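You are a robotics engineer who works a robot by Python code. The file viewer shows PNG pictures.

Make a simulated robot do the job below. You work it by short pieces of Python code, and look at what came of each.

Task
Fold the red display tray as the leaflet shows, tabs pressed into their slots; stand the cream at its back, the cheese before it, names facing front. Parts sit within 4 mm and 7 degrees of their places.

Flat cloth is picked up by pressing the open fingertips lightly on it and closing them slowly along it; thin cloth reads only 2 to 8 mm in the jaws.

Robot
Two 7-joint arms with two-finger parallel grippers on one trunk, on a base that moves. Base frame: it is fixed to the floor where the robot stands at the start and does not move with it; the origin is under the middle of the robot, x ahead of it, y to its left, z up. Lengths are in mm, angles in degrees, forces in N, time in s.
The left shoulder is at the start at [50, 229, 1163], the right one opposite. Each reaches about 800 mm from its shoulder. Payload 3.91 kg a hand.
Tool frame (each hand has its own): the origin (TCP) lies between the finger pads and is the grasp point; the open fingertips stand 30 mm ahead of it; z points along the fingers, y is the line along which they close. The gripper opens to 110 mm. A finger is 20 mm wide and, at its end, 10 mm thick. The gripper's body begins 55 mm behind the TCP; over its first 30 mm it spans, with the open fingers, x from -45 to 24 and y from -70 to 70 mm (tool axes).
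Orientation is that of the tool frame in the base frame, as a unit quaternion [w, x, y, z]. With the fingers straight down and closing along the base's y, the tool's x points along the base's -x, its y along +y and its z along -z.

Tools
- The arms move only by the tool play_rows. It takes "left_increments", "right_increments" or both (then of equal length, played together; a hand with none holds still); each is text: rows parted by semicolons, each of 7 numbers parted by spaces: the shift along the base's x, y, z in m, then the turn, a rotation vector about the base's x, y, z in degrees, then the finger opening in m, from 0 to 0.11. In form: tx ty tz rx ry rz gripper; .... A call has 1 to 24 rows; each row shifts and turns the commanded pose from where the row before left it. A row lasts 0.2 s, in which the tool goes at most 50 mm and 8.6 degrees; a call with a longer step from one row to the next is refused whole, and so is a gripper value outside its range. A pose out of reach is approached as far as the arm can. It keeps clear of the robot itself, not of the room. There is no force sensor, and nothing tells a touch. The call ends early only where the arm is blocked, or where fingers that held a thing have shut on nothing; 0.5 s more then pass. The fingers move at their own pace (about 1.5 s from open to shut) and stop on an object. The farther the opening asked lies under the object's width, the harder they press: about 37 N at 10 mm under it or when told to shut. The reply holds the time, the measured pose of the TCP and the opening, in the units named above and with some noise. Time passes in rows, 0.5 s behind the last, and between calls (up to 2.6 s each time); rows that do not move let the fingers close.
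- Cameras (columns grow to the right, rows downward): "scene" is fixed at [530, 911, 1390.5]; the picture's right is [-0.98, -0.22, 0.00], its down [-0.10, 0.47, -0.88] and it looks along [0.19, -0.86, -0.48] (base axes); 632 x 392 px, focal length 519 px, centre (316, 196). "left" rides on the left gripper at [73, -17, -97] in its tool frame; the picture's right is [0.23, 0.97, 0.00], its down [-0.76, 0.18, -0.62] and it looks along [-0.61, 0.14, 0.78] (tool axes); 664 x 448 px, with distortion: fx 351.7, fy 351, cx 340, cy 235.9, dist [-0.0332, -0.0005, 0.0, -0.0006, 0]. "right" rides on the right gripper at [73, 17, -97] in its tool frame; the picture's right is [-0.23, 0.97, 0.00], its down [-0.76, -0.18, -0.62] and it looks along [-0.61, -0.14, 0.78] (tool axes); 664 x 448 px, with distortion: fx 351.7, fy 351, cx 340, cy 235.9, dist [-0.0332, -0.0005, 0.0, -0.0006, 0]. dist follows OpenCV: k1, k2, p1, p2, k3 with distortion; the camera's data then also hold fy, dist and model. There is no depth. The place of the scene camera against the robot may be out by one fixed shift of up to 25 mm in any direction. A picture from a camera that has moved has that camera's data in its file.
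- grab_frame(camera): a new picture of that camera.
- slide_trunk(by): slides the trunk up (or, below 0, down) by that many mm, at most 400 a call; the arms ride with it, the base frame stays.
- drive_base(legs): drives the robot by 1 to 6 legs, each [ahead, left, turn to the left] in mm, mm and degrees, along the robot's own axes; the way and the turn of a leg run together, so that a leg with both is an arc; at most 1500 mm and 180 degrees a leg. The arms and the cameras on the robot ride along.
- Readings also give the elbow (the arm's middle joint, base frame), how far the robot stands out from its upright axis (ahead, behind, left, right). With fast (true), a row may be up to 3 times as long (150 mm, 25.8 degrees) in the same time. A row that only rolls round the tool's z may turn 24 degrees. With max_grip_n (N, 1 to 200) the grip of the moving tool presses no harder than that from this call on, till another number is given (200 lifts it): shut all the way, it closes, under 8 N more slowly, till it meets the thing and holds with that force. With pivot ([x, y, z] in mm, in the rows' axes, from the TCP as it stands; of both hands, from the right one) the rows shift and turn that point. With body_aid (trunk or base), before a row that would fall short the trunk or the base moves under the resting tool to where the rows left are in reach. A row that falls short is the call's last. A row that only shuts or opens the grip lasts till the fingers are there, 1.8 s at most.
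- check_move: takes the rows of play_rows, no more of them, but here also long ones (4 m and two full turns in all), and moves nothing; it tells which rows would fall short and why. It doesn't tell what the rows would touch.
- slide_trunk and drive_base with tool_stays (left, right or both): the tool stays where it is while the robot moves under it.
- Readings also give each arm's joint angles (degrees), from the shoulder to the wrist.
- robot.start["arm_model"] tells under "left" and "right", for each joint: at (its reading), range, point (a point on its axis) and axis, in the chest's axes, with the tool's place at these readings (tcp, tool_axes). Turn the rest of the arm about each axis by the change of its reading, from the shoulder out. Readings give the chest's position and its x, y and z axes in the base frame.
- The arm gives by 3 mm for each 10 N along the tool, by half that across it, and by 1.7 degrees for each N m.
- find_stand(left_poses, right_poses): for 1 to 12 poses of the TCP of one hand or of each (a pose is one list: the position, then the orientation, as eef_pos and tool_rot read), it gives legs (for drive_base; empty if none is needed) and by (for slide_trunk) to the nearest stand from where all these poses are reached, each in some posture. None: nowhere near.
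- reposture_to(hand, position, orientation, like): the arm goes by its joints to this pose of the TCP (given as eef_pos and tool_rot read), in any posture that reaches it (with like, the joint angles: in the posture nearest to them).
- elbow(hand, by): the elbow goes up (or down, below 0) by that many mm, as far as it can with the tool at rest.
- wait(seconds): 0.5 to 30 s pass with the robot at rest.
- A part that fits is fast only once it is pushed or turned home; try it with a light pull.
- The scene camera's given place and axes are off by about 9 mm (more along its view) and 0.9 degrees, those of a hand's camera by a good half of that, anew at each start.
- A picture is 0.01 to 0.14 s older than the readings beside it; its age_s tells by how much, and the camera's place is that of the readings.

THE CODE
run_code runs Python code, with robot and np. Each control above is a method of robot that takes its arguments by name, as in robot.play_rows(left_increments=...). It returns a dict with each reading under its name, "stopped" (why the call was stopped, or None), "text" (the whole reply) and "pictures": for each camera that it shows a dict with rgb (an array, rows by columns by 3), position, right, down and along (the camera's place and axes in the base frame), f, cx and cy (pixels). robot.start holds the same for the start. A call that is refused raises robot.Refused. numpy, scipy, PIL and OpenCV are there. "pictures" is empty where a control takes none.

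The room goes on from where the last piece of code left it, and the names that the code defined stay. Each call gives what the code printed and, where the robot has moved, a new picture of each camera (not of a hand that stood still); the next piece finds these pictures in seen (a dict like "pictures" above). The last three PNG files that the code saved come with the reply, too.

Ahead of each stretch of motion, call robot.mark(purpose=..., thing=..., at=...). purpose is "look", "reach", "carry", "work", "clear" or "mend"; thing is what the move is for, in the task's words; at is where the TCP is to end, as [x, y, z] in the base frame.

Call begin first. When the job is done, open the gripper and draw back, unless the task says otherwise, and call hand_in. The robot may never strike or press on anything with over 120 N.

Request:
begin()

```text
The code runs in /workdir/runs/start0.
t: 0.0
left_eef_pos: [376.2, 178.3, 1114.6]
left_tool_rot: [0.001, 0.0, 1.0, 0.0]
left_finger_gap: 110.3
left_joint angles: [102.3, 47.5, -76.8, 115.6, -72.4, 106.1, -108.4]
left_elbow: [266.0, 445.4, 1215.5]
right_eef_pos: [238.3, -414.3, 1121.1]
right_tool_rot: [0.0, 0.0, 1.0, 0.0]
right_finger_gap: 110.1
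right_joint angles: [50.5, 117.5, -29.1, 128.0, -61.3, 97.8, -158.1]
right_elbow: [-41.4, -508.5, 1260.7]
trunk travel left (down, up): [-383.0, 120.0]
robot x, y, heading: [2.1, 1.7, -0.0]
stands out: [421.0, 295.0, 509.0, 578.0]
chest position: [0.4, -0.5, 1162.8]
chest axes: [[1.0, 0.0, 0.0], [0.0, 1.0, 0.0], [0.0, 0.0, 1.0]]
at 0 s; pictures: scene, right, left
```

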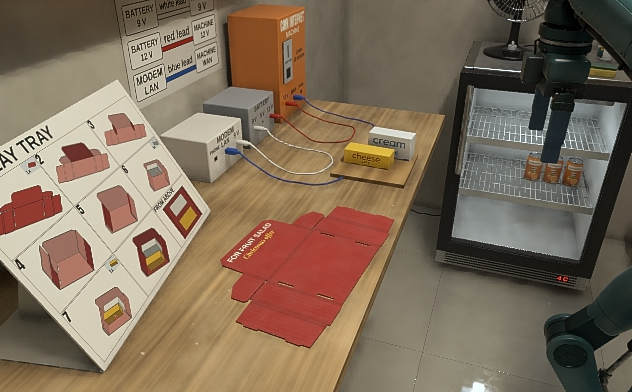

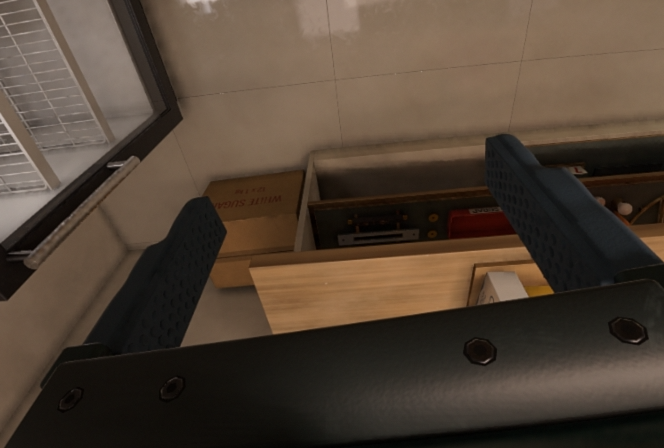

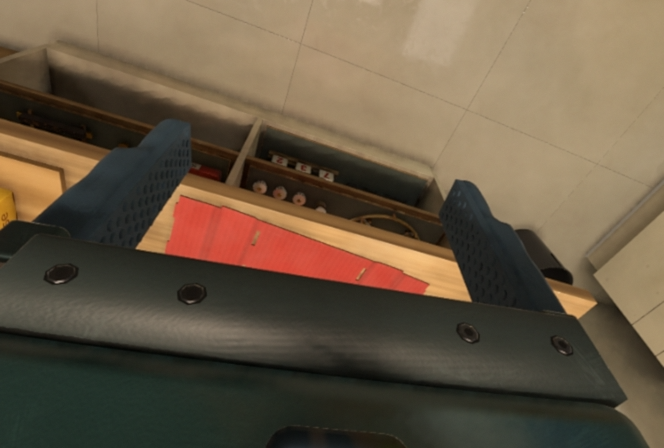

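```python
from PIL import Image
import cv2
print({k:(v if k not in('pictures','text') else None) for k,v in robot.start.items()})
P=robot.start['pictures']
for k in P: print(k,{a:b for a,b in P[k].items() if a!='rgb'})
def crop(rgb,box,s,name):
    im=Image.fromarray(rgb).crop(box); im=im.resize((im.width*s,im.height*s),Image.BICUBIC); im.save(name)
crop(P['scene']['rgb'],(0,70,220,392),4,'a.png')
crop(P['scene']['rgb'],(200,180,420,370),5,'b.png')
crop(P['scene']['rgb'],(310,110,440,200),7,'c.png')
```

```text
{'stopped': None, 'text': None, 't': 0.0, 'left_eef_pos': [376.2, 178.3, 1114.6], 'left_tool_rot': [0.001, 0.0, 1.0, 0.0], 'left_finger_gap': 110.3, 'left_joint angles': [102.3, 47.5, -76.8, 115.6, -72.4, 106.1, -108.4], 'left_elbow': [266.0, 445.4, 1215.5], 'right_eef_pos': [238.3, -414.3, 1121.1], 'right_tool_rot': [0.0, 0.0, 1.0, 0.0], 'right_finger_gap': 110.1, 'right_joint angles': [50.5, 117.5, -29.1, 128.0, -61.3, 97.8, -158.1], 'right_elbow': [-41.4, -508.5, 1260.7], 'trunk travel left (down, up)': [-383.0, 120.0], 'robot x, y, heading': [2.1, 1.7, -0.0], 'stands out': [421.0, 295.0, 509.0, 578.0], 'chest position': [0.4, -0.5, 1162.8], 'chest axes': [[1.0, 0.0, 0.0], [0.0, 1.0, 0.0], [0.0, 0.0, 1.0]], 'pictures': None, 'arm_model': {'left': {'at': [102.28, 47.5, -76.76, 115.63, -72.38, 106.05, -108.39], 'range': [[-66.0, 170.0], [-23.0, 147.0], [-147.0, 147.0], [2.0, 144.0], [-164.0, 164.0], [-115.0, 115.0], [-172.0, 172.0]], 'point': [[50.0, 164.6, 0.0], [50.0, 229.0, 0.0], [111.4, 297.6, 13.4], [267.7, 444.4, 52.1], [314.3, 364.5, 84.5], [376.1, 178.5, 141.1], [376.2, 178.5, 86.1]], 'axis': [[0.0, -1.0, 0.0], [-0.2127, 0.0, 0.9771], [-0.6601, -0.7373, -0.1437], [0.372, -0.1547, -0.9153], [-0.3029, 0.9118, -0.2772], [0.9489, 0.3156, 0.0016], [-0.0017, 0.0002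, 1.0]], 'slides': [False, False, False, False, False, False, False], 'tcp': [376.4, 178.4, -48.9], 'tool_axes': [[-1.0, -0.0002, -0.0017], [-0.0002, 1.0, -0.0002], [0.0017, -0.0002, -1.0]]}, 'right': {'at': [50.53, 117.48, -29.09, 128.04, -61.26, 97.75, -158.13], 'range': [[-66.0, 170.0], [-23.0, 147.0], [-147.0, 147.0], [2.0, 144.0], [-164.0, 164.0], [-115.0, 115.0], [-172.0, 172.0]], 'point': [[50.0, -164.6, 0.0], [50.0, -229.0, 0.0], [16.9, -311.5, 27.3], [-42.7, -508.5, 99.0], [50.9, -489.7, 121.4], [238.4, -414.3, 148.9], [238.5, -414.3, 93.9]], 'axis': [[0.0, -1.0, 0.0], [-0.6357, 0.0, -0.7719], [-0.3562, -0.8871, 0.2934], [-0.2894, 0.4033, 0.8681], [0.9193, 0.37, 0.1345], [-0.3732, 0.9278, -0.0016], [0.0003, -0.0016, -1.0]], 'slides': [False, False, False, False, False, False, False], 'tcp': [238.5, -414.6, -41.1], 'tool_axes': [[-1.0, -0.0007, -0.0003], [-0.0007, 1.0, -0.0016], [0.0003, -0.0016, -1.0]]}}}
scene {'position': array([ 530. ,  911. , 1390.5]), 'right': array([-0.9758, -0.2187,  0.    ]), 'down': array([-0.1044,  0.4659, -0.8787]), 'along': array([ 0.1921, -0.8574, -0.4774]), 'f': 519.0, 'cx': 316.0, 'cy': 196.0, 'age_s': 0.139}
right {'position': array([ 165.4, -397.6, 1217.6]), 'right': array([ 0.2269,  0.9739, -0.001 ]), 'down': array([ 0.7604, -0.1766,  0.625 ]), 'along': array([ 0.6085, -0.1425, -0.7807]), 'f': 351.7, 'cx': 340.0, 'cy': 235.9, 'fy': 351.0, 'dist': array([-0.0332, -0.0005,  0.    , -0.0006,  0.    ]), 'model': 'radial', 'age_s': 0.118}
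left {'position': array([ 302.2,  162.1, 1211.4]), 'right': array([-0.2272,  0.9738, -0.0026]), 'down': array([0.7604, 0.1792, 0.6243]), 'along': array([ 0.6084,  0.1399, -0.7812]), 'f': 351.7, 'cx': 340.0, 'cy': 235.9, 'fy': 351.0, 'dist': array([-0.0332, -0.0005,  0.    , -0.0006,  0.    ]), 'model': 'radial', 'age_s': 0.136}
at 0 s; pictures: a.png, b.png, c.png
```

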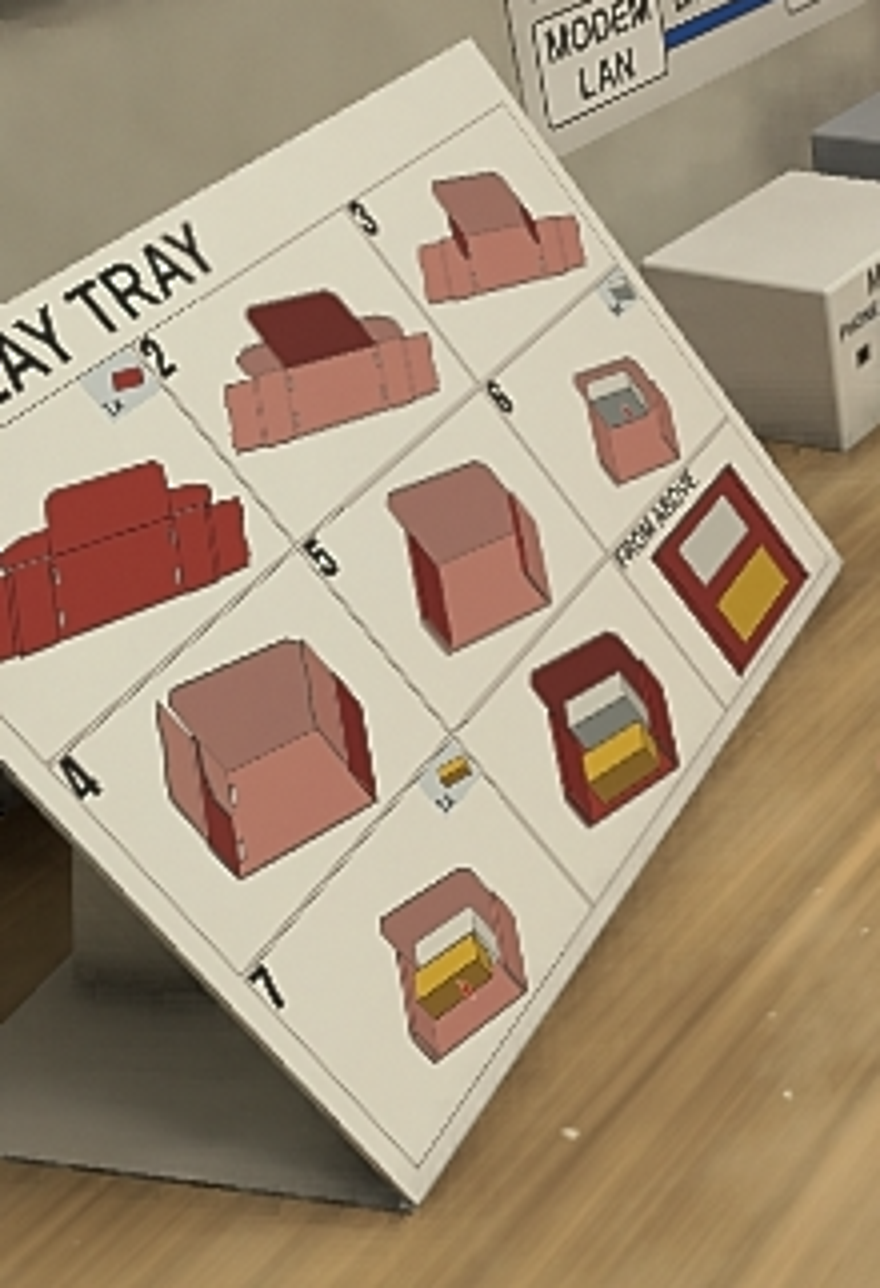

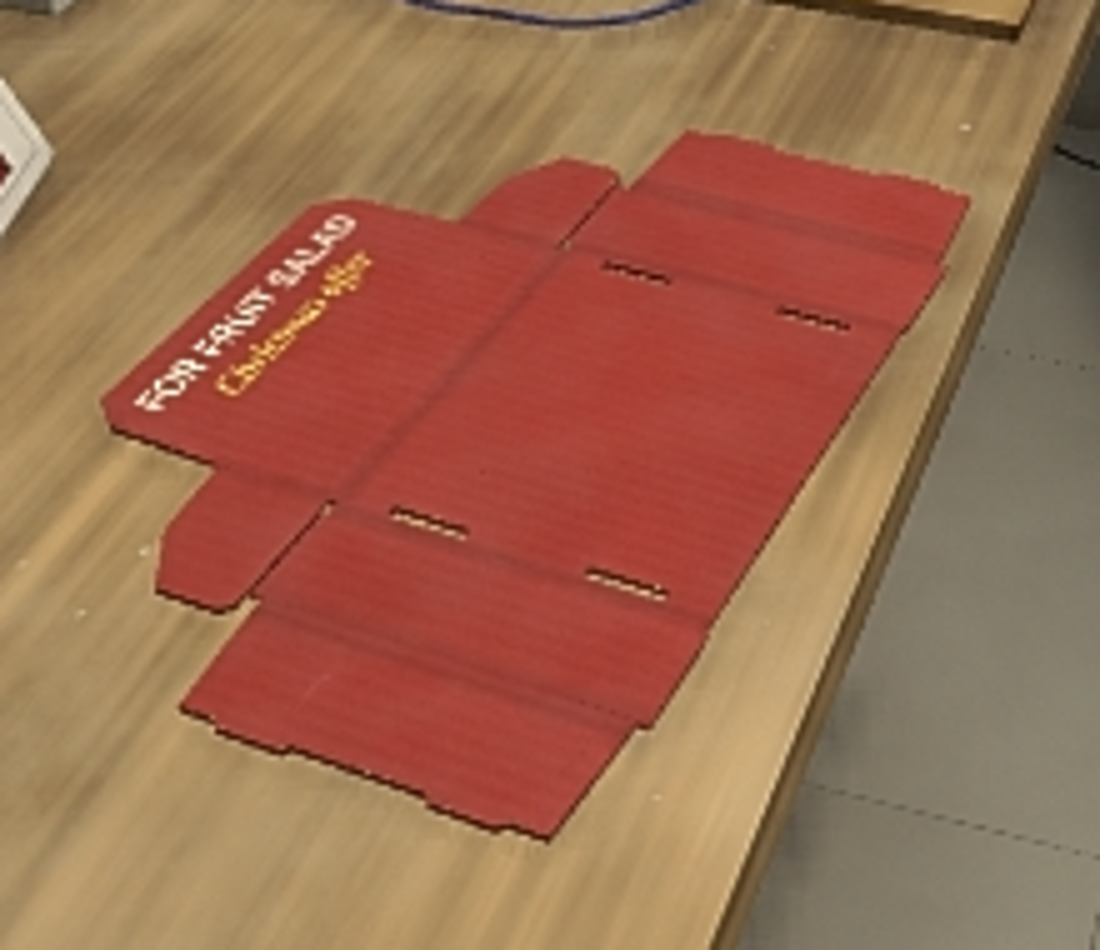

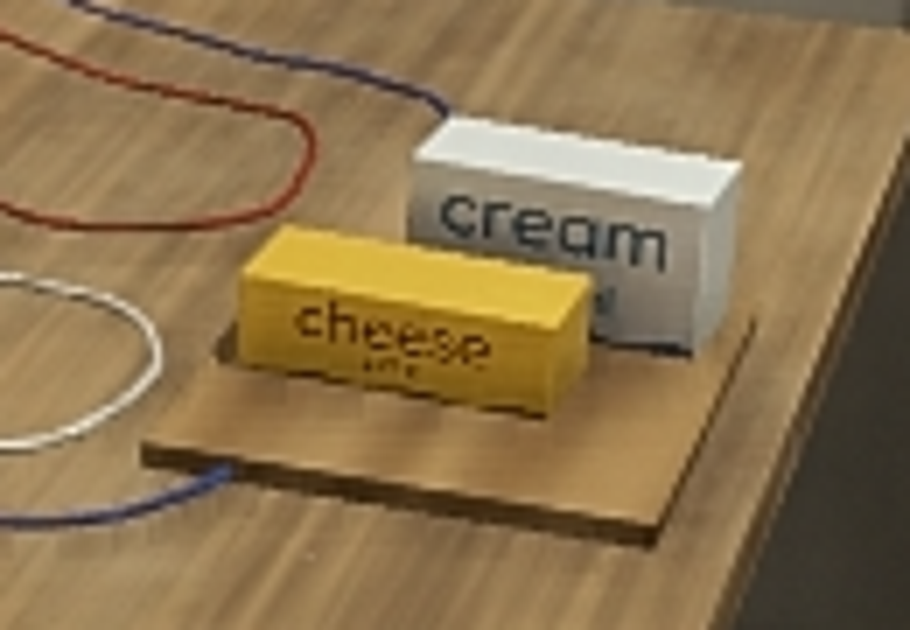

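```python
def avg(cam,n=8):
    fs=[robot.grab_frame(camera=cam) for i in range(n)]
    p=dict(fs[-1]['pictures'][cam])
    p['rgb']=np.clip(np.mean([f['pictures'][cam]['rgb'].astype(float) for f in fs],0)+.5,0,255).astype(np.uint8)
    return p
S0=avg('scene',12); L0=avg('left'); R0=avg('right')
src=np.float32([[124.3,96.5],[209,212],[104,361.5],[-200,0]])
# grid corners
def a2s(p): return [p[0]/4-0.375,p[1]/4+70-0.375]
src=np.float32([a2s(p) for p in [(502,103),(828,558),(417,1166),(160,350)]])
# alternative using cell crossings
pts=[((502,103),(3,0)),((828,558),(3,3)),((417,1166),(0,3)),((293,547),(1,1)),((453,735),(1,2)),((478,386),(2,1)),((607,553),(2,2)),((50,765),(0,1)),((245,972),(0,2))]
W,Hh=500,400
H,_=cv2.findHomography(np.float32([a2s(p) for p,q in pts]),np.float32([(q[0]*W+20,q[1]*Hh+20) for p,q in pts]))
Image.fromarray(cv2.warpPerspective(S0['rgb'],H,(1540,1240),flags=cv2.INTER_LANCZOS4)).save('a.png')
crop(L0['rgb'],(140,150,480,330),4,'b.png')
```

```text
at 0 s; pictures: a.png, b.png
```

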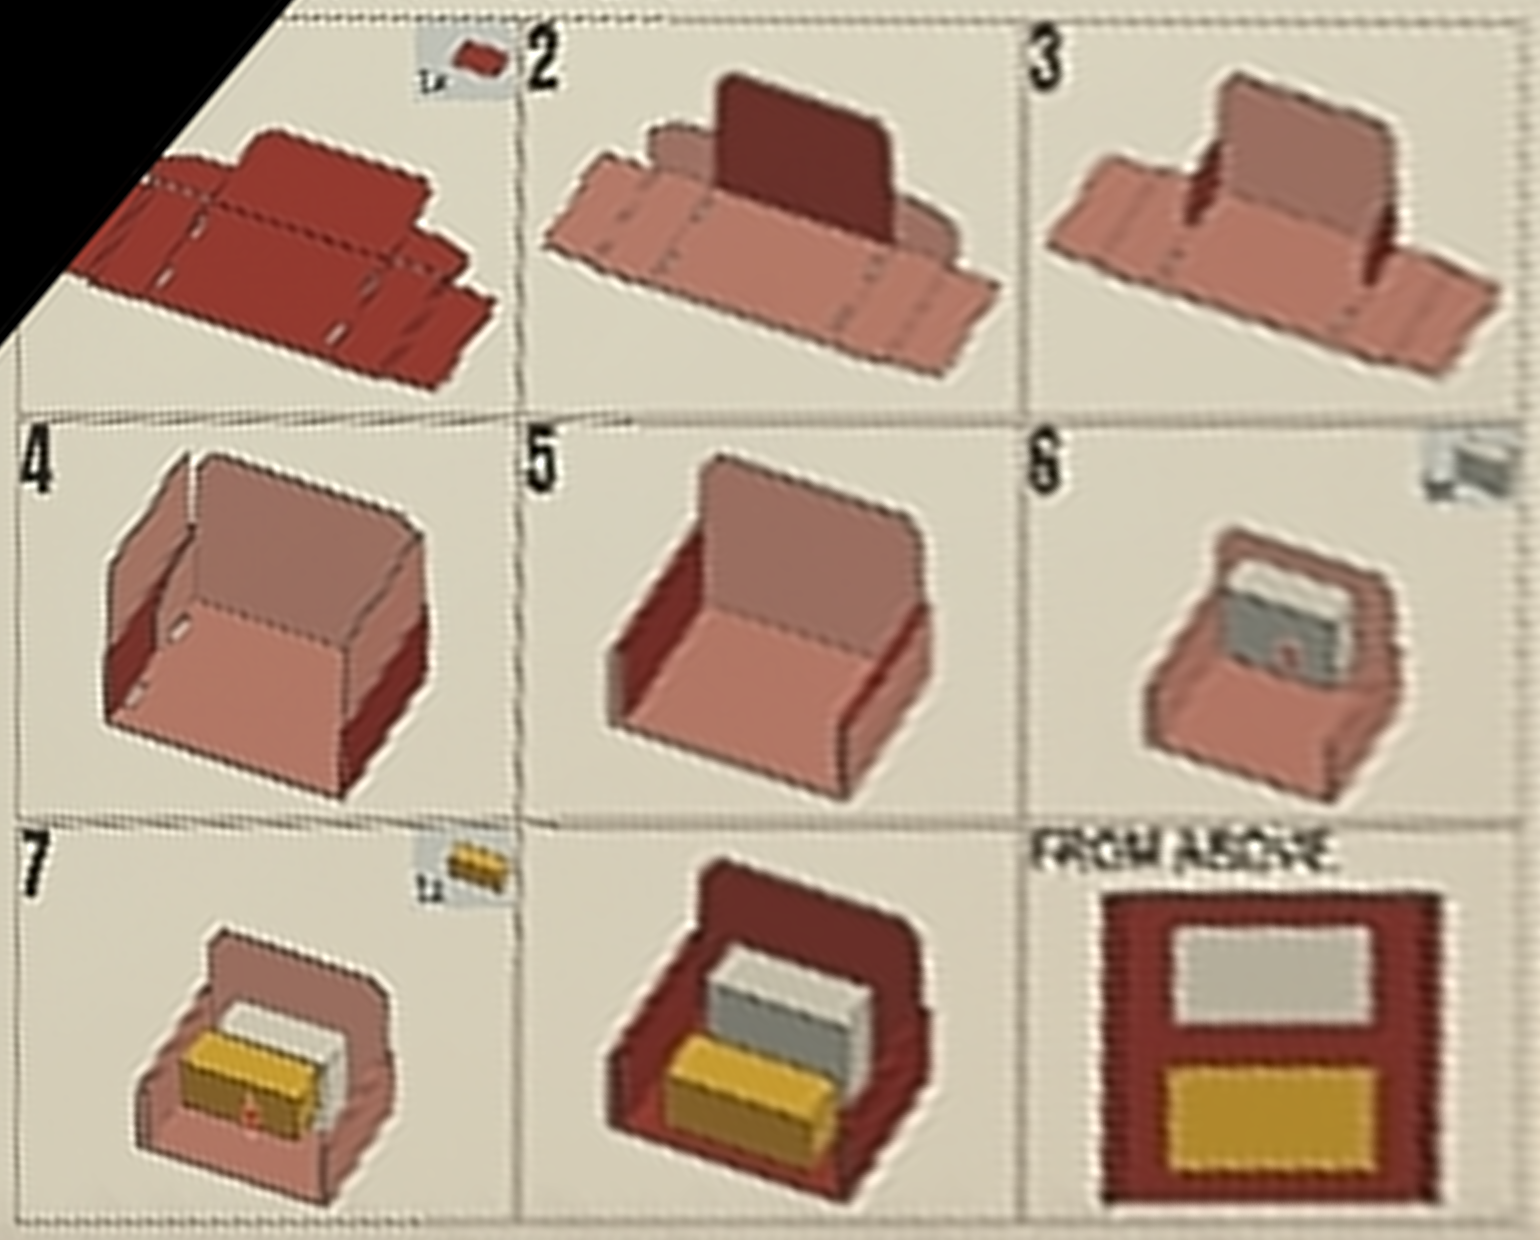

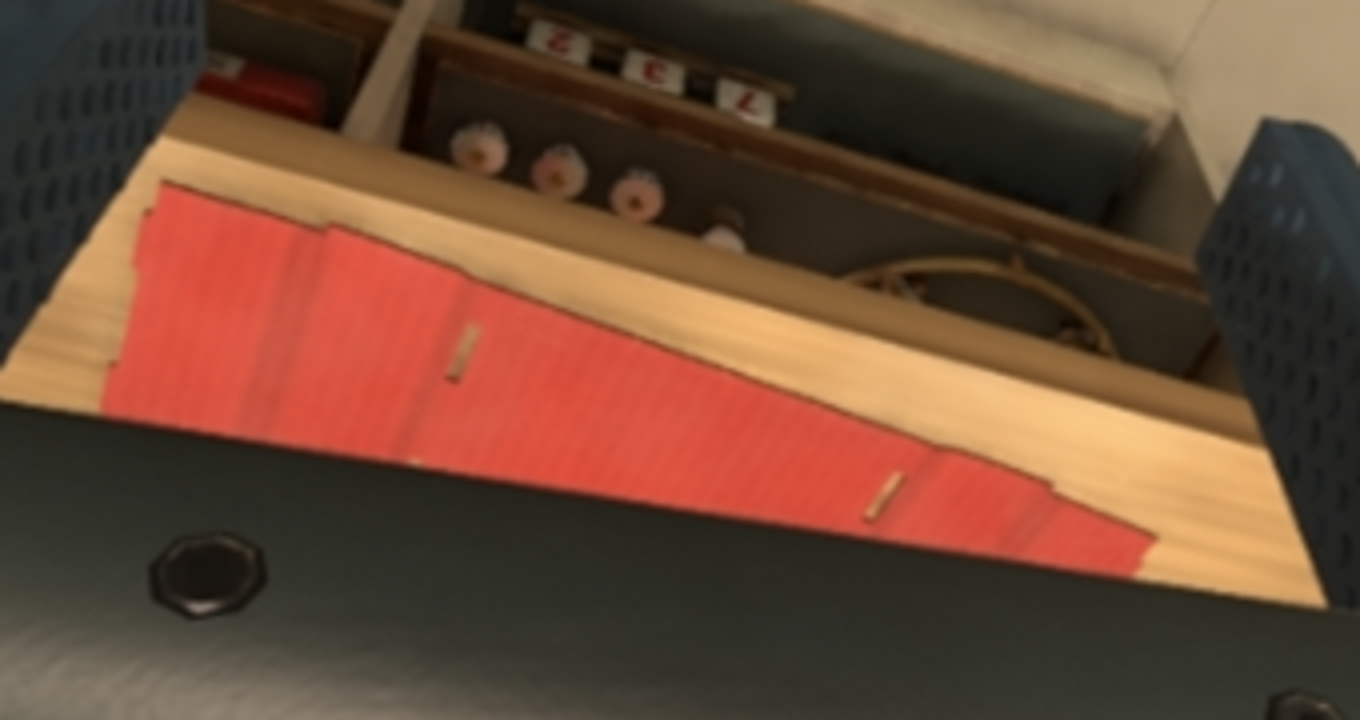

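```python
from scipy.spatial.transform import Rotation as Rot
np.set_printoptions(precision=1,suppress=True,linewidth=160)
def ray(p,uv):
    u,v=uv
    if 'dist' in p:
        K=np.array([[p['f'],0,p['cx']],[0,p['fy'],p['cy']],[0,0,1]])
        x,y=cv2.undistortPoints(np.array([[[u,v]]],float),K,np.array(p['dist']))[0,0]
    else: x,y=(u-p['cx'])/p['f'],(v-p['cy'])/p['f']
    d=x*np.array(p['right'])+y*np.array(p['down'])+np.array(p['along'])
    return np.array(p['position'],float),d/np.linalg.norm(d)
def onz(p,uv,z):
    o,d=ray(p,uv); return o+d*(z-o[2])/d[2]
def tri(*obs):
    A=np.zeros((3,3));b=np.zeros(3);rs=[ray(p,uv) for p,uv in obs]
    for o,d in rs:
        M=np.eye(3)-np.outer(d,d);A+=M;b+=M@o
    X=np.linalg.solve(A,b)
    return X,[round(float(np.linalg.norm(np.cross(X-o,d))),1) for o,d in rs]
def proj(p,X):
    X=np.asarray(X,float);d=X-np.array(p['position'])
    z=d@np.array(p['along']);x=d@np.array(p['right'])/z;y=d@np.array(p['down'])/z
    if 'dist' in p:
        k1,k2,p1,p2,k3=p['dist'];r=x*x+y*y;s=1+k1*r+k2*r*r+k3*r**3
        x,y=x*s+2*p1*x*y+p2*(r+2*x*x),y*s+p1*(r+2*y*y)+2*p2*x*y
    return np.stack([p['f']*x+p['cx'],p.get('fy',p['f'])*y+p['cy']],-1)
def uc(uv,o,s): return ((uv[0]+.5)/s-.5+o[0],(uv[1]+.5)/s-.5+o[1])
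for a,b in [((970,198),(163,182)),((551,838),(1158,538)),((813,320),(463,352)),((626,584),(884,496)),((652,727),(1051,485)),((946,268),(330,226))]:
    print(tri((S0,uc(a,(200,180),5)),(L0,uc(b,(140,150),4))))
def ortho(p,z,x0,x1,y0,y1,s=3,name=None,grid=20):
    xs=np.arange(x1,x0,-1/s);ys=np.arange(y1,y0,-1/s)
    X,Y=np.meshgrid(xs,ys,indexing='ij')
    uv=proj(p,np.stack([X,Y,np.full_like(X,z)],-1)).astype(np.float32)
    im=cv2.remap(p['rgb'],uv[...,0],uv[...,1],cv2.INTER_CUBIC)
    if grid:
        for x in range(int(np.ceil(x0/grid))*grid,int(x1),grid):
            r=int((x1-x)*s);cv2.putText(im,str(x),(0,r+4),0,.4,(255,255,255),1)
            for y in range(int(np.ceil(y0/grid))*grid,int(y1),grid):
                cv2.circle(im,(int((y1-y)*s),r),1,(0,255,255),-1)
        for y in range(int(np.ceil(y0/grid))*grid,int(y1),grid):
            cv2.putText(im,str(y),(int((y1-y)*s)-12,12),0,.4,(255,255,255),1)
    if name: Image.fromarray(im).save(name)
    return im
```

```text
(array([568.2,  23.1, 857.4]), [6.3, 6.3])
(array([654.6, 379.5, 844. ]), [5.0, 5.0])
(array([617. , 116.2, 853.4]), [6.3, 6.3])
(array([654.8, 271.2, 847.8]), [6.2, 6.2])
(array([635.4, 329.8, 845.6]), [4.6, 4.6])
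(array([573. ,  72.9, 856. ]), [5.5, 5.5])
at 0 s; pictures: none, as the robot has not moved
```

```python
ortho(S0,850,520,900,-40,440,3,'a.png')
ortho(L0,850,520,760,-40,440,3,'b.png')
ortho(S0,850,400,1200,-500,700,1.2,'c.png',50);
```

```text
at 0 s; pictures: a.png, b.png, c.png
```

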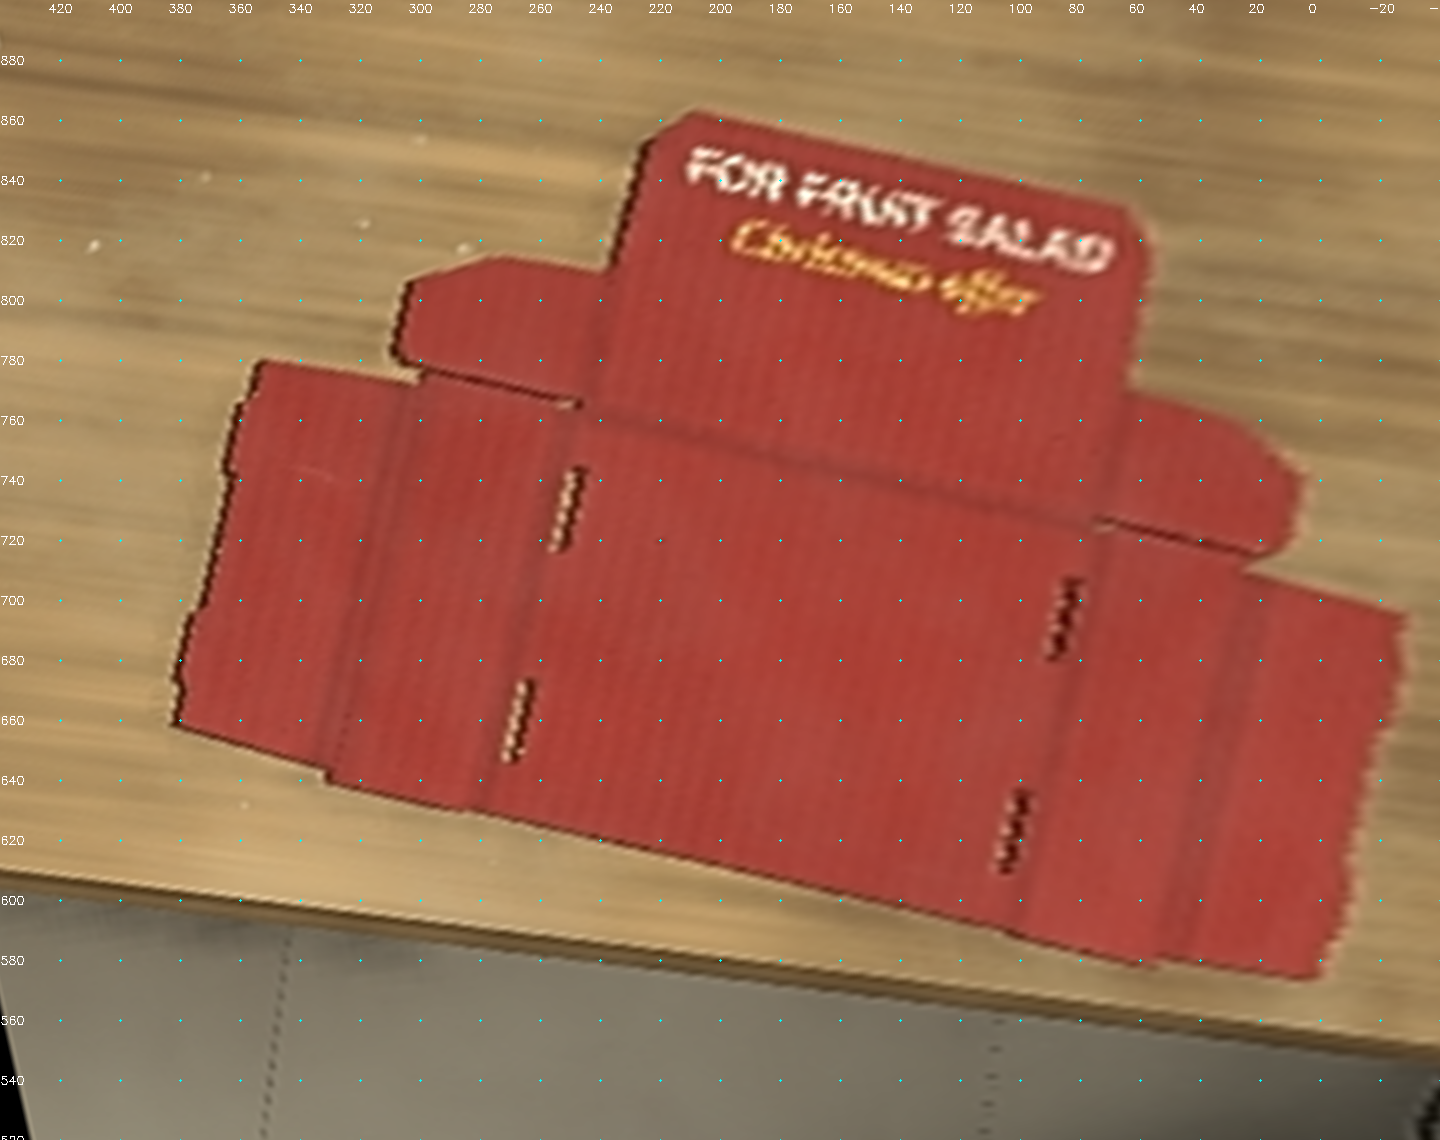

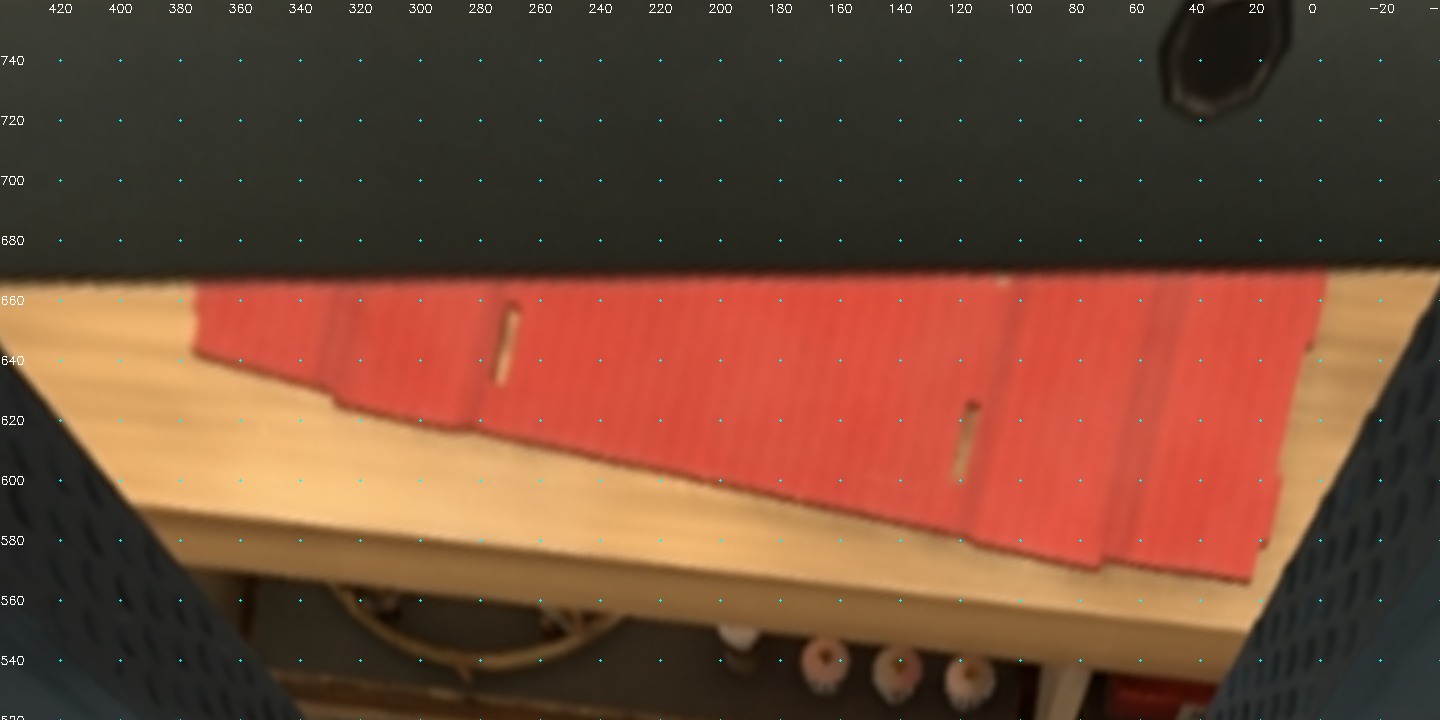

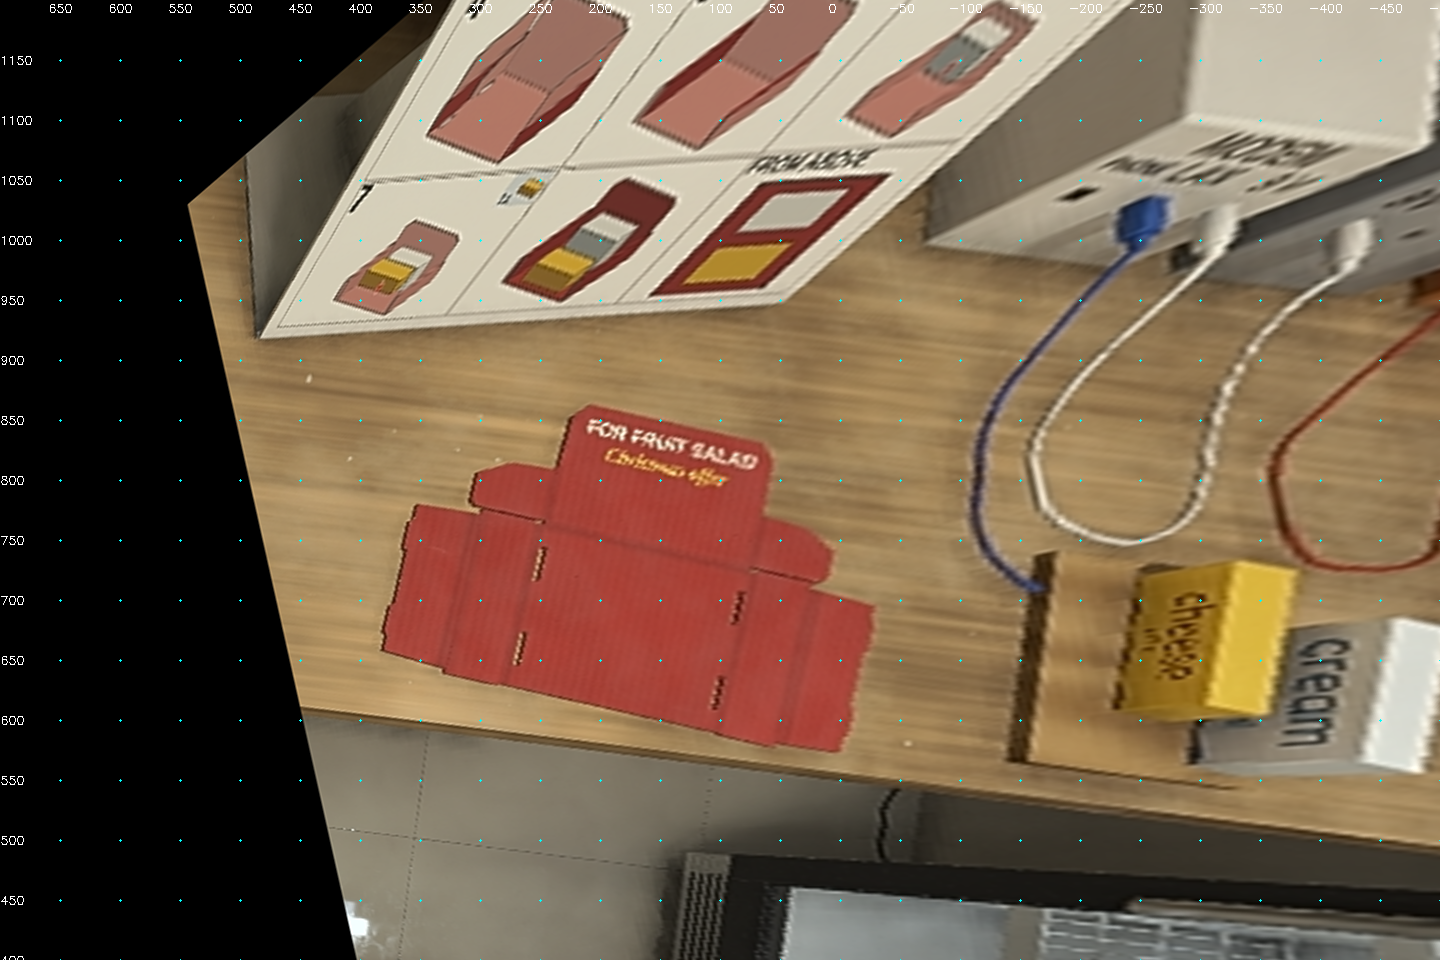

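```python
from scipy.optimize import least_squares
AM=robot.start['arm_model']
def fk(h,q,full=False):
    m=AM[h];R=np.eye(3);t=np.zeros(3);pts=[]
    for i in range(7):
        a=np.array(m['axis'][i]);p=np.array(m['point'][i])
        pts.append(R@p+t)
        Ri=Rot.from_rotvec(a/np.linalg.norm(a)*np.radians(q[i]-m['at'][i])).as_matrix()
        t=R@(p-Ri@p)+t;R=R@Ri
    T=R@np.array(m['tool_axes']).T
    return (R@np.array(m['tcp'])+t,T,pts) if full else (R@np.array(m['tcp'])+t,T)
def ik(h,p,R,q0,chest):
    rg=np.array(AM[h]['range']);mid=rg.mean(1);hw=(rg[:,1]-rg[:,0])/2
    def f(q):
        a,b=fk(h,q)
        return np.r_[a+chest-p,Rot.from_matrix(b@R.T).as_rotvec()*300,(q-q0)*.01,((q-mid)/hw)**3*1.0]
    r=least_squares(f,np.clip(q0,rg[:,0]+1,rg[:,1]-1),bounds=(rg[:,0],rg[:,1]))
    return r.x,np.linalg.norm(r.fun[:6])
def axes(z,x):
    z=np.array(z,float);z/=np.linalg.norm(z);x=np.array(x,float);x-=z*(x@z);x/=np.linalg.norm(x)
    return np.stack([x,np.cross(z,x),z],1)
def rv(a,deg): 
    a=np.array(a,float);return Rot.from_rotvec(a/np.linalg.norm(a)*np.radians(deg)).as_matrix()
print('cabinet foot',onz(L0,(47,45),0),onz(L0,(432,168),0),onz(R0,(312,150),0),onz(R0,(660,120),0))
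print('fridge',onz(S0,(437,262),0),onz(S0,(585,292),0))
psi=-12;U=rv([0,0,1],psi)@[1,0,0];V=rv([0,0,1],psi)@[0,1,0];Z=np.array([0,0,1.])
F=np.array([600,200,851.])-U*62
for chest in [np.array([150,200,1163.]),np.array([180,230,1163.])]:
  for side in (1,-1):
    print('chest',chest,'side',side)
    q=np.array(AM['left']['at']);R0_=axes(-Z,[-1,0,0]);p0=np.array([376,178,-48.])+chest
    Rh=axes(U,side*V);ph=F
    w=Rot.from_matrix(Rh@R0_.T).as_rotvec()
    for s in np.linspace(0,1,8):
        q,e=ik('left',p0+(ph-p0)*s,Rot.from_rotvec(w*s).as_matrix()@R0_,q,chest)
    print('hold',q,round(e,1),fk('left',q,1)[2][3]+chest);qh=q
    for nm,piv,ax,an in [('pitch',F+U*130,V,110),('rollR',F-V*87,U,90),('rollL',F+V*87,U,-90)]:
        q=qh
        for s in np.linspace(0,1,7)[1:]:
            Q=rv(ax,an*s);q,e=ik('left',piv+Q@(ph-piv),Q@Rh,q,chest)
        print(nm,q,round(e,1),fk('left',q,1)[2][3]+chest)
```

```text
cabinet foot [ 704.9 -696.     0. ] [840.2 646.2   0. ] [ 692.  -628.2    0. ] [853.2 626.    0. ]
fridge [  415.1 -1093.2     0. ] [ -193.5 -1011.1     0. ]
chest [ 150.  200. 1163.] side 1
hold [  88.8  -19.1 -147.   112.1 -164.   115.  -116.4] 65.2 [ 489.   317.4 1140.2]
pitch [  83.     7.4  -78.8   88.4  -90.   102.6 -172. ] 226.1 [ 508.1  449.5 1128.9]
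rollR [ 119.2  -23.  -147.   132.  -158.5  102.5 -172. ] 142.3 [ 453.6  297.9 1285.4]
rollL [ 105.9   -8.4 -147.   131.8 -164.   115.   -22.5] 70.1 [ 498.   372.9 1230.4]
chest [ 150.  200. 1163.] side -1
hold [ -28.3  -12.4  -24.5  108.2 -141.8   -7.6 -149.7] 0.0 [ 73.3 354.2 889.4]
pitch [ 89.1 -21.1 -90.8   7.6 -83.8 106.5 -72.4] 17.9 [ 481.9  298.6 1158.3]
rollR [  -5.2   14.5  -31.2  122.7 -164.    22.1 -172. ] 182.6 [189.5 496.8 860. ]
rollL [ -29.3  -18.4  -11.2  129.3 -147.1   18.9  -53.3] 0.0 [ 73.8 327.3 898. ]
chest [ 180.  230. 1163.] side 1
hold [  87.   -23.  -147.   110.3 -164.   115.  -117. ] 52.0 [ 509.9  327.9 1131.6]
pitch [  81.2    3.8  -76.6   87.4  -90.   104.6 -172. ] 204.8 [ 537.7  460.2 1119.9]
rollR [ 116.9  -23.  -147.   132.  -161.3  103.8 -172. ] 164.4 [ 488.2  327.9 1275.5]
rollL [ 105.6  -12.5 -147.   132.  -164.   115.   -21.2] 52.2 [ 523.8  381.4 1227.7]
chest [ 180.  230. 1163.] side -1
hold [ -31.8  -12.6  -30.4  107.2 -140.   -13.4 -154.7] 0.0 [ 86.3 381.7 898.6]
pitch [ 88.9 -23.  -90.1  11.2 -82.8 106.9 -66.6] 6.8 [ 507.5  319.5 1157.6]
rollR [  -6.2   13.8  -34.5  122.8 -164.    21.4 -172. ] 204.4 [213.8 522.1 859.2]
rollL [ -37.3  -21.1  -17.8  130.4 -142.6   14.4  -64.1] 0.0 [ 71.4 341.5 923.1]
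at 0 s; pictures: none, as the robot has not moved
```

```python
print(onz(L0,(587,257),0),onz(L0,(530,230),0))
def ik_el(h,p,R,q0,chest,ez):
    rg=np.array(AM[h]['range'])
    def f(q):
        a,b,pts=fk(h,q,1)
        return np.r_[a+chest-p,Rot.from_matrix(b@R.T).as_rotvec()*300,(pts[3][2]+chest[2]-ez)*.1]
    r=least_squares(f,np.clip(q0,rg[:,0]+1,rg[:,1]-1),bounds=(rg[:,0],rg[:,1]))
    return r.x,np.linalg.norm(r.fun)
chest=np.array([190,150,1163.]);rng=np.random.default_rng(0)
qs=np.array(AM['left']['at'])
def plen(h,a,b):
    T=[fk(h,a+(b-a)*s) for s in np.linspace(0,1,20)]
    return round(sum(np.linalg.norm(T[i+1][0]-T[i][0]) for i in range(19))),round(sum(np.degrees(Rot.from_matrix(T[i+1][1]@T[i][1].T).magnitude()) for i in range(19)))
rg=np.array(AM['left']['range'])
for side in (1,-1):
  for ez in (900,950,1000,1050):
    found=[]
    for k in range(14):
        q,e=ik_el('left',F,axes(U,side*V),rng.uniform(rg[:,0],rg[:,1]),chest,ez)
        if e<.5 and not any(np.abs(q-x).max()<5 for x in found):
            found.append(q);el=fk('left',q,1)[2][3]+chest
            if el[1]>350: print(side,ez,q,el,plen('left',qs,q))
```

```text
[1103.  1540.8    0. ] [1022.1 1183.4    0. ]
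1 900 [ -35.3   -2.5  -23.4  116.5   38.3    9.6 -143.3] [ 76.1 357.3 900. ] (726, 261)
1 900 [ -35.3   -2.5  -23.4  116.5 -141.5   -9.6   36.6] [ 76.1 357.3 900. ] (536, 238)
1 900 [  7.5  34.7 -76.  116.5 -77.4 -64.7   6.3] [279.4 539.6 900. ] (454, 237)
1 950 [  39.7   32.7 -112.2  116.5  -62.9  -90.7   15.8] [407.3 531.1 950. ] (473, 237)
1 1000 [  59.1   21.2 -134.8  116.5  -48.1 -108.4   28. ] [ 485.3  477.8 1000. ] (517, 239)
-1 900 [-35.3  -2.5 -23.4 116.4  38.2   9.6  36.9] [ 76.1 357.3 900. ] (726, 331)
-1 900 [  7.5  34.7 -76.  116.4 102.6  64.7   6.3] [279.4 539.6 900. ] (655, 308)
-1 900 [ -35.3   -2.5  -23.4  116.4 -141.7   -9.6 -143.2] [ 76.1 357.3 900. ] (536, 162)
-1 950 [  39.7   32.7 -112.2  116.4  117.1   90.7   15.9] [407.3 531.1 950. ] (667, 296)
-1 950 [  39.7   32.7 -112.2  116.4  -62.9  -90.7 -164.2] [407.3 531.1 950. ] (472, 158)
-1 1000 [  59.1   21.2 -134.8  116.4  -48.1 -108.4 -151.9] [ 485.3  477.8 1000. ] (517, 159)
-1 1000 [  59.1   21.2 -134.8  116.4  131.9  108.4   28.1] [ 485.3  477.7 1000. ] (689, 289)
at 0 s; pictures: none, as the robot has not moved
```

```python
def ik_ey(h,p,R,q0,chest,ey):
    def f(q):
        a,b,pts=fk(h,q,1)
        return np.r_[a+chest-p,Rot.from_matrix(b@R.T).as_rotvec()*300,(pts[3][1]-ey)*.1]
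    r=least_squares(f,q0);return r.x,np.linalg.norm(r.fun)
for cx,cy,cz in [(190,110,1163),(190,150,1163),(190,110,1220),(190,150,1220),(220,120,1200)]:
    chest=np.array([cx,cy,cz],float);print(chest)
    for dz in (0,45):
        for ey in (229,260):
            q,e=ik_ey('left',F+Z*dz,axes(U,-V),np.array([-35,5,-30,116,-120,-15,-150.]),chest,ey);print('  ',dz,ey,q,round(e,1))
    for nm,p in [('leftear',F+U*145+V*130+Z*100),('leftwall',F+U*65+V*130+Z*110),('hdr',F+U*210-V*90+Z*60),('cheese',np.array([660,-260,900.])),('place',np.array([710,165,920.]))]:
        q,e=ik('right',p,axes(-Z,-U),np.array(AM['right']['at']),chest);print('   ',nm,q,round(e,1))
```

```text
[ 190.  110. 1163.]
   0 229 [ -36.6    1.1  -18.   119.2 -154.6   -7.6 -125. ] 0.0
   0 260 [ -34.4    7.1  -22.1  119.2 -122.2  -12.1 -154.2] 0.0
   45 229 [ -37.6    1.2  -19.5  128.2  -75.9   -4.4 -205. ] 0.0
   45 260 [ -35.3    7.2  -23.   128.2  -82.2  -10.9 -195.6] 0.0
    leftear [-66.  147.   67.1 112.4 -76.5  49.9 -93.8] 290.5
    leftwall [-66.  147.   70.  119.1 -77.1  51.1 -86.5] 282.4
    hdr [  80.1   10.8  -85.5   67.5 -100.    88.7 -111.6] 0.0
    cheese [  64.    62.5  -68.3   93.  -101.8   88.9 -139.6] 0.0
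    place [  81.9   -2.3  -87.    58.5  -98.6   88.6 -107.3] 0.0
[ 190.  150. 1163.]
   0 229 [ -33.4    1.6  -26.4  116.4 -122.9  -13.1 -159.5] 0.0
   0 260 [ -30.1    7.6  -31.1  116.4 -108.3  -19.5 -170.4] 0.0
   45 229 [ -34.1    1.8  -28.3  125.2  -87.4  -12.5 -197.1] 0.0
   45 260 [ -30.6    7.7  -32.5  125.2  -85.5  -19.6 -195.5] 0.0
    leftear [-66.  147.   66.2 111.3 -76.3  51.7 -95.3] 258.3
    leftwall [-66.  147.   69.3 118.3 -77.   53.1 -87.5] 248.8
    hdr [  79.4   17.3  -84.5   72.5 -100.3   89.1 -113.2] 0.0
    cheese [  62.7   65.1  -66.5   89.  -101.1   88.3 -146.3] 0.0
    place [  81.4    5.3  -86.5   66.4  -98.9   89.1 -107. ] 0.0
[ 190.  110. 1220.]
   0 229 [ -33.7    1.1  -16.9  106.8 -170.3  -16.6 -107.7] 0.0
   0 260 [ -31.6    7.1  -22.1  106.8 -146.4  -19.1 -127.9] 0.0
   45 229 [ -36.2    1.1  -17.7  116.7 -160.9   -9.4 -118.4] 0.0
   45 260 [ -34.     7.1  -22.   116.7 -129.7  -13.2 -146.2] 0.0
    leftear [  80.2  -23.   -90.    36.5  -98.7   80.8 -108.1] 42.0
    leftwall [ 79.9 -23.  -90.   49.6 -99.8  84.6 -95.1] 23.3
    hdr [  73.7    9.4  -85.4   63.8 -105.3   84.6 -113.5] 0.0
    cheese [  57.5   60.2  -68.7   89.4 -105.6   82.5 -140.7] 0.0
    place [  75.4   -3.6  -87.3   54.8 -104.1   84.6 -109.3] 0.0
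[ 190.  150. 1220.]
   0 229 [ -30.7    1.6  -25.   104.2 -147.5  -19.6 -132.4] 0.0
   0 260 [ -27.5    7.6  -30.9  104.2 -129.   -24.3 -146.6] 0.0
   45 229 [ -33.     1.6  -26.   114.  -130.2  -14.1 -151.7] 0.0
   45 260 [ -29.7    7.6  -30.9  114.  -113.7  -20.2 -164.4] 0.0
    leftear [  80.3  -23.   -90.    32.5  -98.1   83.1 -112.2] 14.7
    leftwall [  79.6  -20.4  -89.4   51.5 -100.3   87.3  -95.9] 0.0
    hdr [  72.9   16.   -84.3   69.  -105.6   84.9 -115.1] 0.0
    cheese [  56.5   62.8  -67.1   85.4 -104.1   81.5 -147.3] 0.0
    place [  74.8    4.1  -86.5   63.1 -104.6   85.2 -108.9] 0.0
[ 220.  120. 1200.]
   0 229 [ -39.7    1.2  -19.4  112.6 -166.8  -16.9 -114.1] 0.0
   0 260 [ -37.3    7.2  -24.1  112.6 -144.1  -19.7 -133.5] 0.0
   45 229 [ -42.2    1.3  -20.7  122.2 -155.   -10.3 -127.5] 0.0
   45 260 [ -39.7    7.3  -24.7  122.2 -127.7  -14.5 -151.9] 0.0
    leftear [  82.3  -23.   -90.    40.3  -97.1   84.5 -104.5] 20.0
    leftwall [ 82.2 -23.  -90.   54.7 -97.6  87.7 -90.2] 6.4
    hdr [  74.6   15.2  -85.3   76.4 -104.6   87.1 -107. ] 0.0
    cheese [  54.6   66.5  -64.8   97.5 -104.4   84.1 -139.3] 0.0
    place [  76.8    2.3  -87.4   68.7 -103.1   87.1 -101.6] 0.0
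at 0 s; pictures: none, as the robot has not moved
```

```python
def q2R(q): return Rot.from_quat([q[1],q[2],q[3],q[0]]).as_matrix()
def R2q(R):
    x,y,z,w=Rot.from_matrix(R).as_quat();return [float(w),float(x),float(y),float(z)]
def show(r): 
    print({k:r[k] for k in r if k not in('text','pictures','chest axes')})
Hd=rv(Z,15);ch=np.array([160,170,0.])
pre=F-U*20+Z*110
pc=Hd.T@(pre-ch);Rc=Hd.T@axes(U,V)
q,e=ik_ey('left',pc,Rc,np.array([-30,10,-35,120,-100,-25,10.]),np.array([0,0,1163.]),300);print(pc,q,e,fk('left',q,1)[2][3],fk('left',q,1)[2][5])
q2,e=ik_ey('left',Hd.T@(F-ch),Rc,q,np.array([0,0,1163.]),280);print(q2,e,fk('left',q2,1)[2][3],fk('left',q2,1)[2][5])
for s in np.linspace(0,1,6): print(fk('left',qs+(q-qs)*s)[0])
for nm,p in [('leftear',F+U*145+V*130+Z*100),('leftwall',F+U*65+V*130+Z*110),('hdr',F+U*210-V*90+Z*60),('cream',np.array([610,-330,900.])),('place',np.array([710,165,920.]))]:
    qq,e=ik('right',Hd.T@(p-ch),Hd.T@axes(-Z,-U),np.array([80,10,-85,67,-100,88,-110.]),np.array([0,0,1163.]));print('   ',nm,qq,round(e,1))
```

```text
[359.7 -47.7 961. ] [  3.9  16.5 -62.5 126.4 -53.8 -45.9 -32.9] 3.632582224289339e-13 [  79.9  300.  -301. ] [ 190.4   38.6 -201.9]
[ -3.6  12.5 -55.7 105.1 -81.2 -29.8  -5.5] 5.308062919606825e-13 [  42.1  280.  -306.3] [ 208.2   29.5 -311.9]
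[376.4 178.4 -48.9]
[ 342.2   43.4 -118.7]
[ 301.   -60.2 -120.4]
[ 303.9 -108.5  -95.7]
[ 344.8  -98.6 -112.6]
[ 359.7  -47.7 -202. ]
    leftear [  88.5    3.1  -92.    53.8  -90.    87.5 -102.3] 0.0
    leftwall [ 91.    5.5 -93.7  72.9 -88.   86.8 -85.7] 0.0
    hdr [  83.7   41.9  -91.8   84.7  -94.1   83.6 -109.9] 0.0
    cream [  69.1   99.   -85.9   91.1  -87.    73.4 -161.3] 0.0
    place [  85.7   30.1  -93.    81.   -92.9   84.3 -101.8] 0.0
at 0 s; pictures: none, as the robot has not moved
```

```python
robot.mark(purpose="reach",thing="red display tray",at=[float(v) for v in pre])
r=robot.reposture_to(hand='left',position=[float(v) for v in pc],orientation=R2q(Rc),like=[float(v) for v in q]);show(r)
if not r['stopped']:
    r=robot.drive_base(legs=[[181,148,15]]);show(r)
```

```text
{'stopped': None, 't': 4.9, 'left_eef_pos': [360.5, -46.7, 960.9], 'left_tool_rot': [0.604, 0.604, 0.369, 0.368], 'left_finger_gap': 110.3, 'left_joint angles': [64.9, 17.1, -116.7, 126.5, -39.7, -91.8, 10.1], 'left_elbow': [322.8, 303.8, 1027.5], 'right_eef_pos': [238.3, -414.2, 1121.3], 'right_tool_rot': [0.0, 0.0, 1.0, 0.0], 'right_finger_gap': 110.1, 'right_joint angles': [50.6, 117.4, -29.0, 128.0, -61.2, 97.9, -158.1], 'right_elbow': [-43.6, -507.1, 1259.6], 'trunk travel left (down, up)': [-383.0, 120.0], 'robot x, y, heading': [2.1, 1.7, -0.0], 'stands out': [393.0, 295.0, 371.0, 579.0], 'chest position': [0.4, -0.5, 1162.3]}
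{'stopped': None, 't': 6.9, 'left_eef_pos': [520.5, 215.7, 961.7], 'left_tool_rot': [0.551, 0.552, 0.442, 0.443], 'left_finger_gap': 110.3, 'left_joint angles': [64.9, 17.1, -116.6, 126.5, -39.7, -91.7, 10.0], 'left_elbow': [392.5, 544.6, 1026.7], 'right_eef_pos': [497.1, -169.8, 1121.5], 'right_tool_rot': [0.0, -0.128, 0.992, -0.001], 'right_finger_gap': 110.1, 'right_joint angles': [50.5, 117.4, -29.0, 128.0, -61.2, 97.9, -158.1], 'right_elbow': [247.1, -330.2, 1260.3], 'trunk travel left (down, up)': [-382.0, 121.0], 'robot x, y, heading': [162.2, 171.4, 14.6], 'stands out': [393.0, 295.0, 371.0, 579.0], 'chest position': [160.9, 170.8, 1162.5]}
at 7 s; pictures: scene, right, left
```

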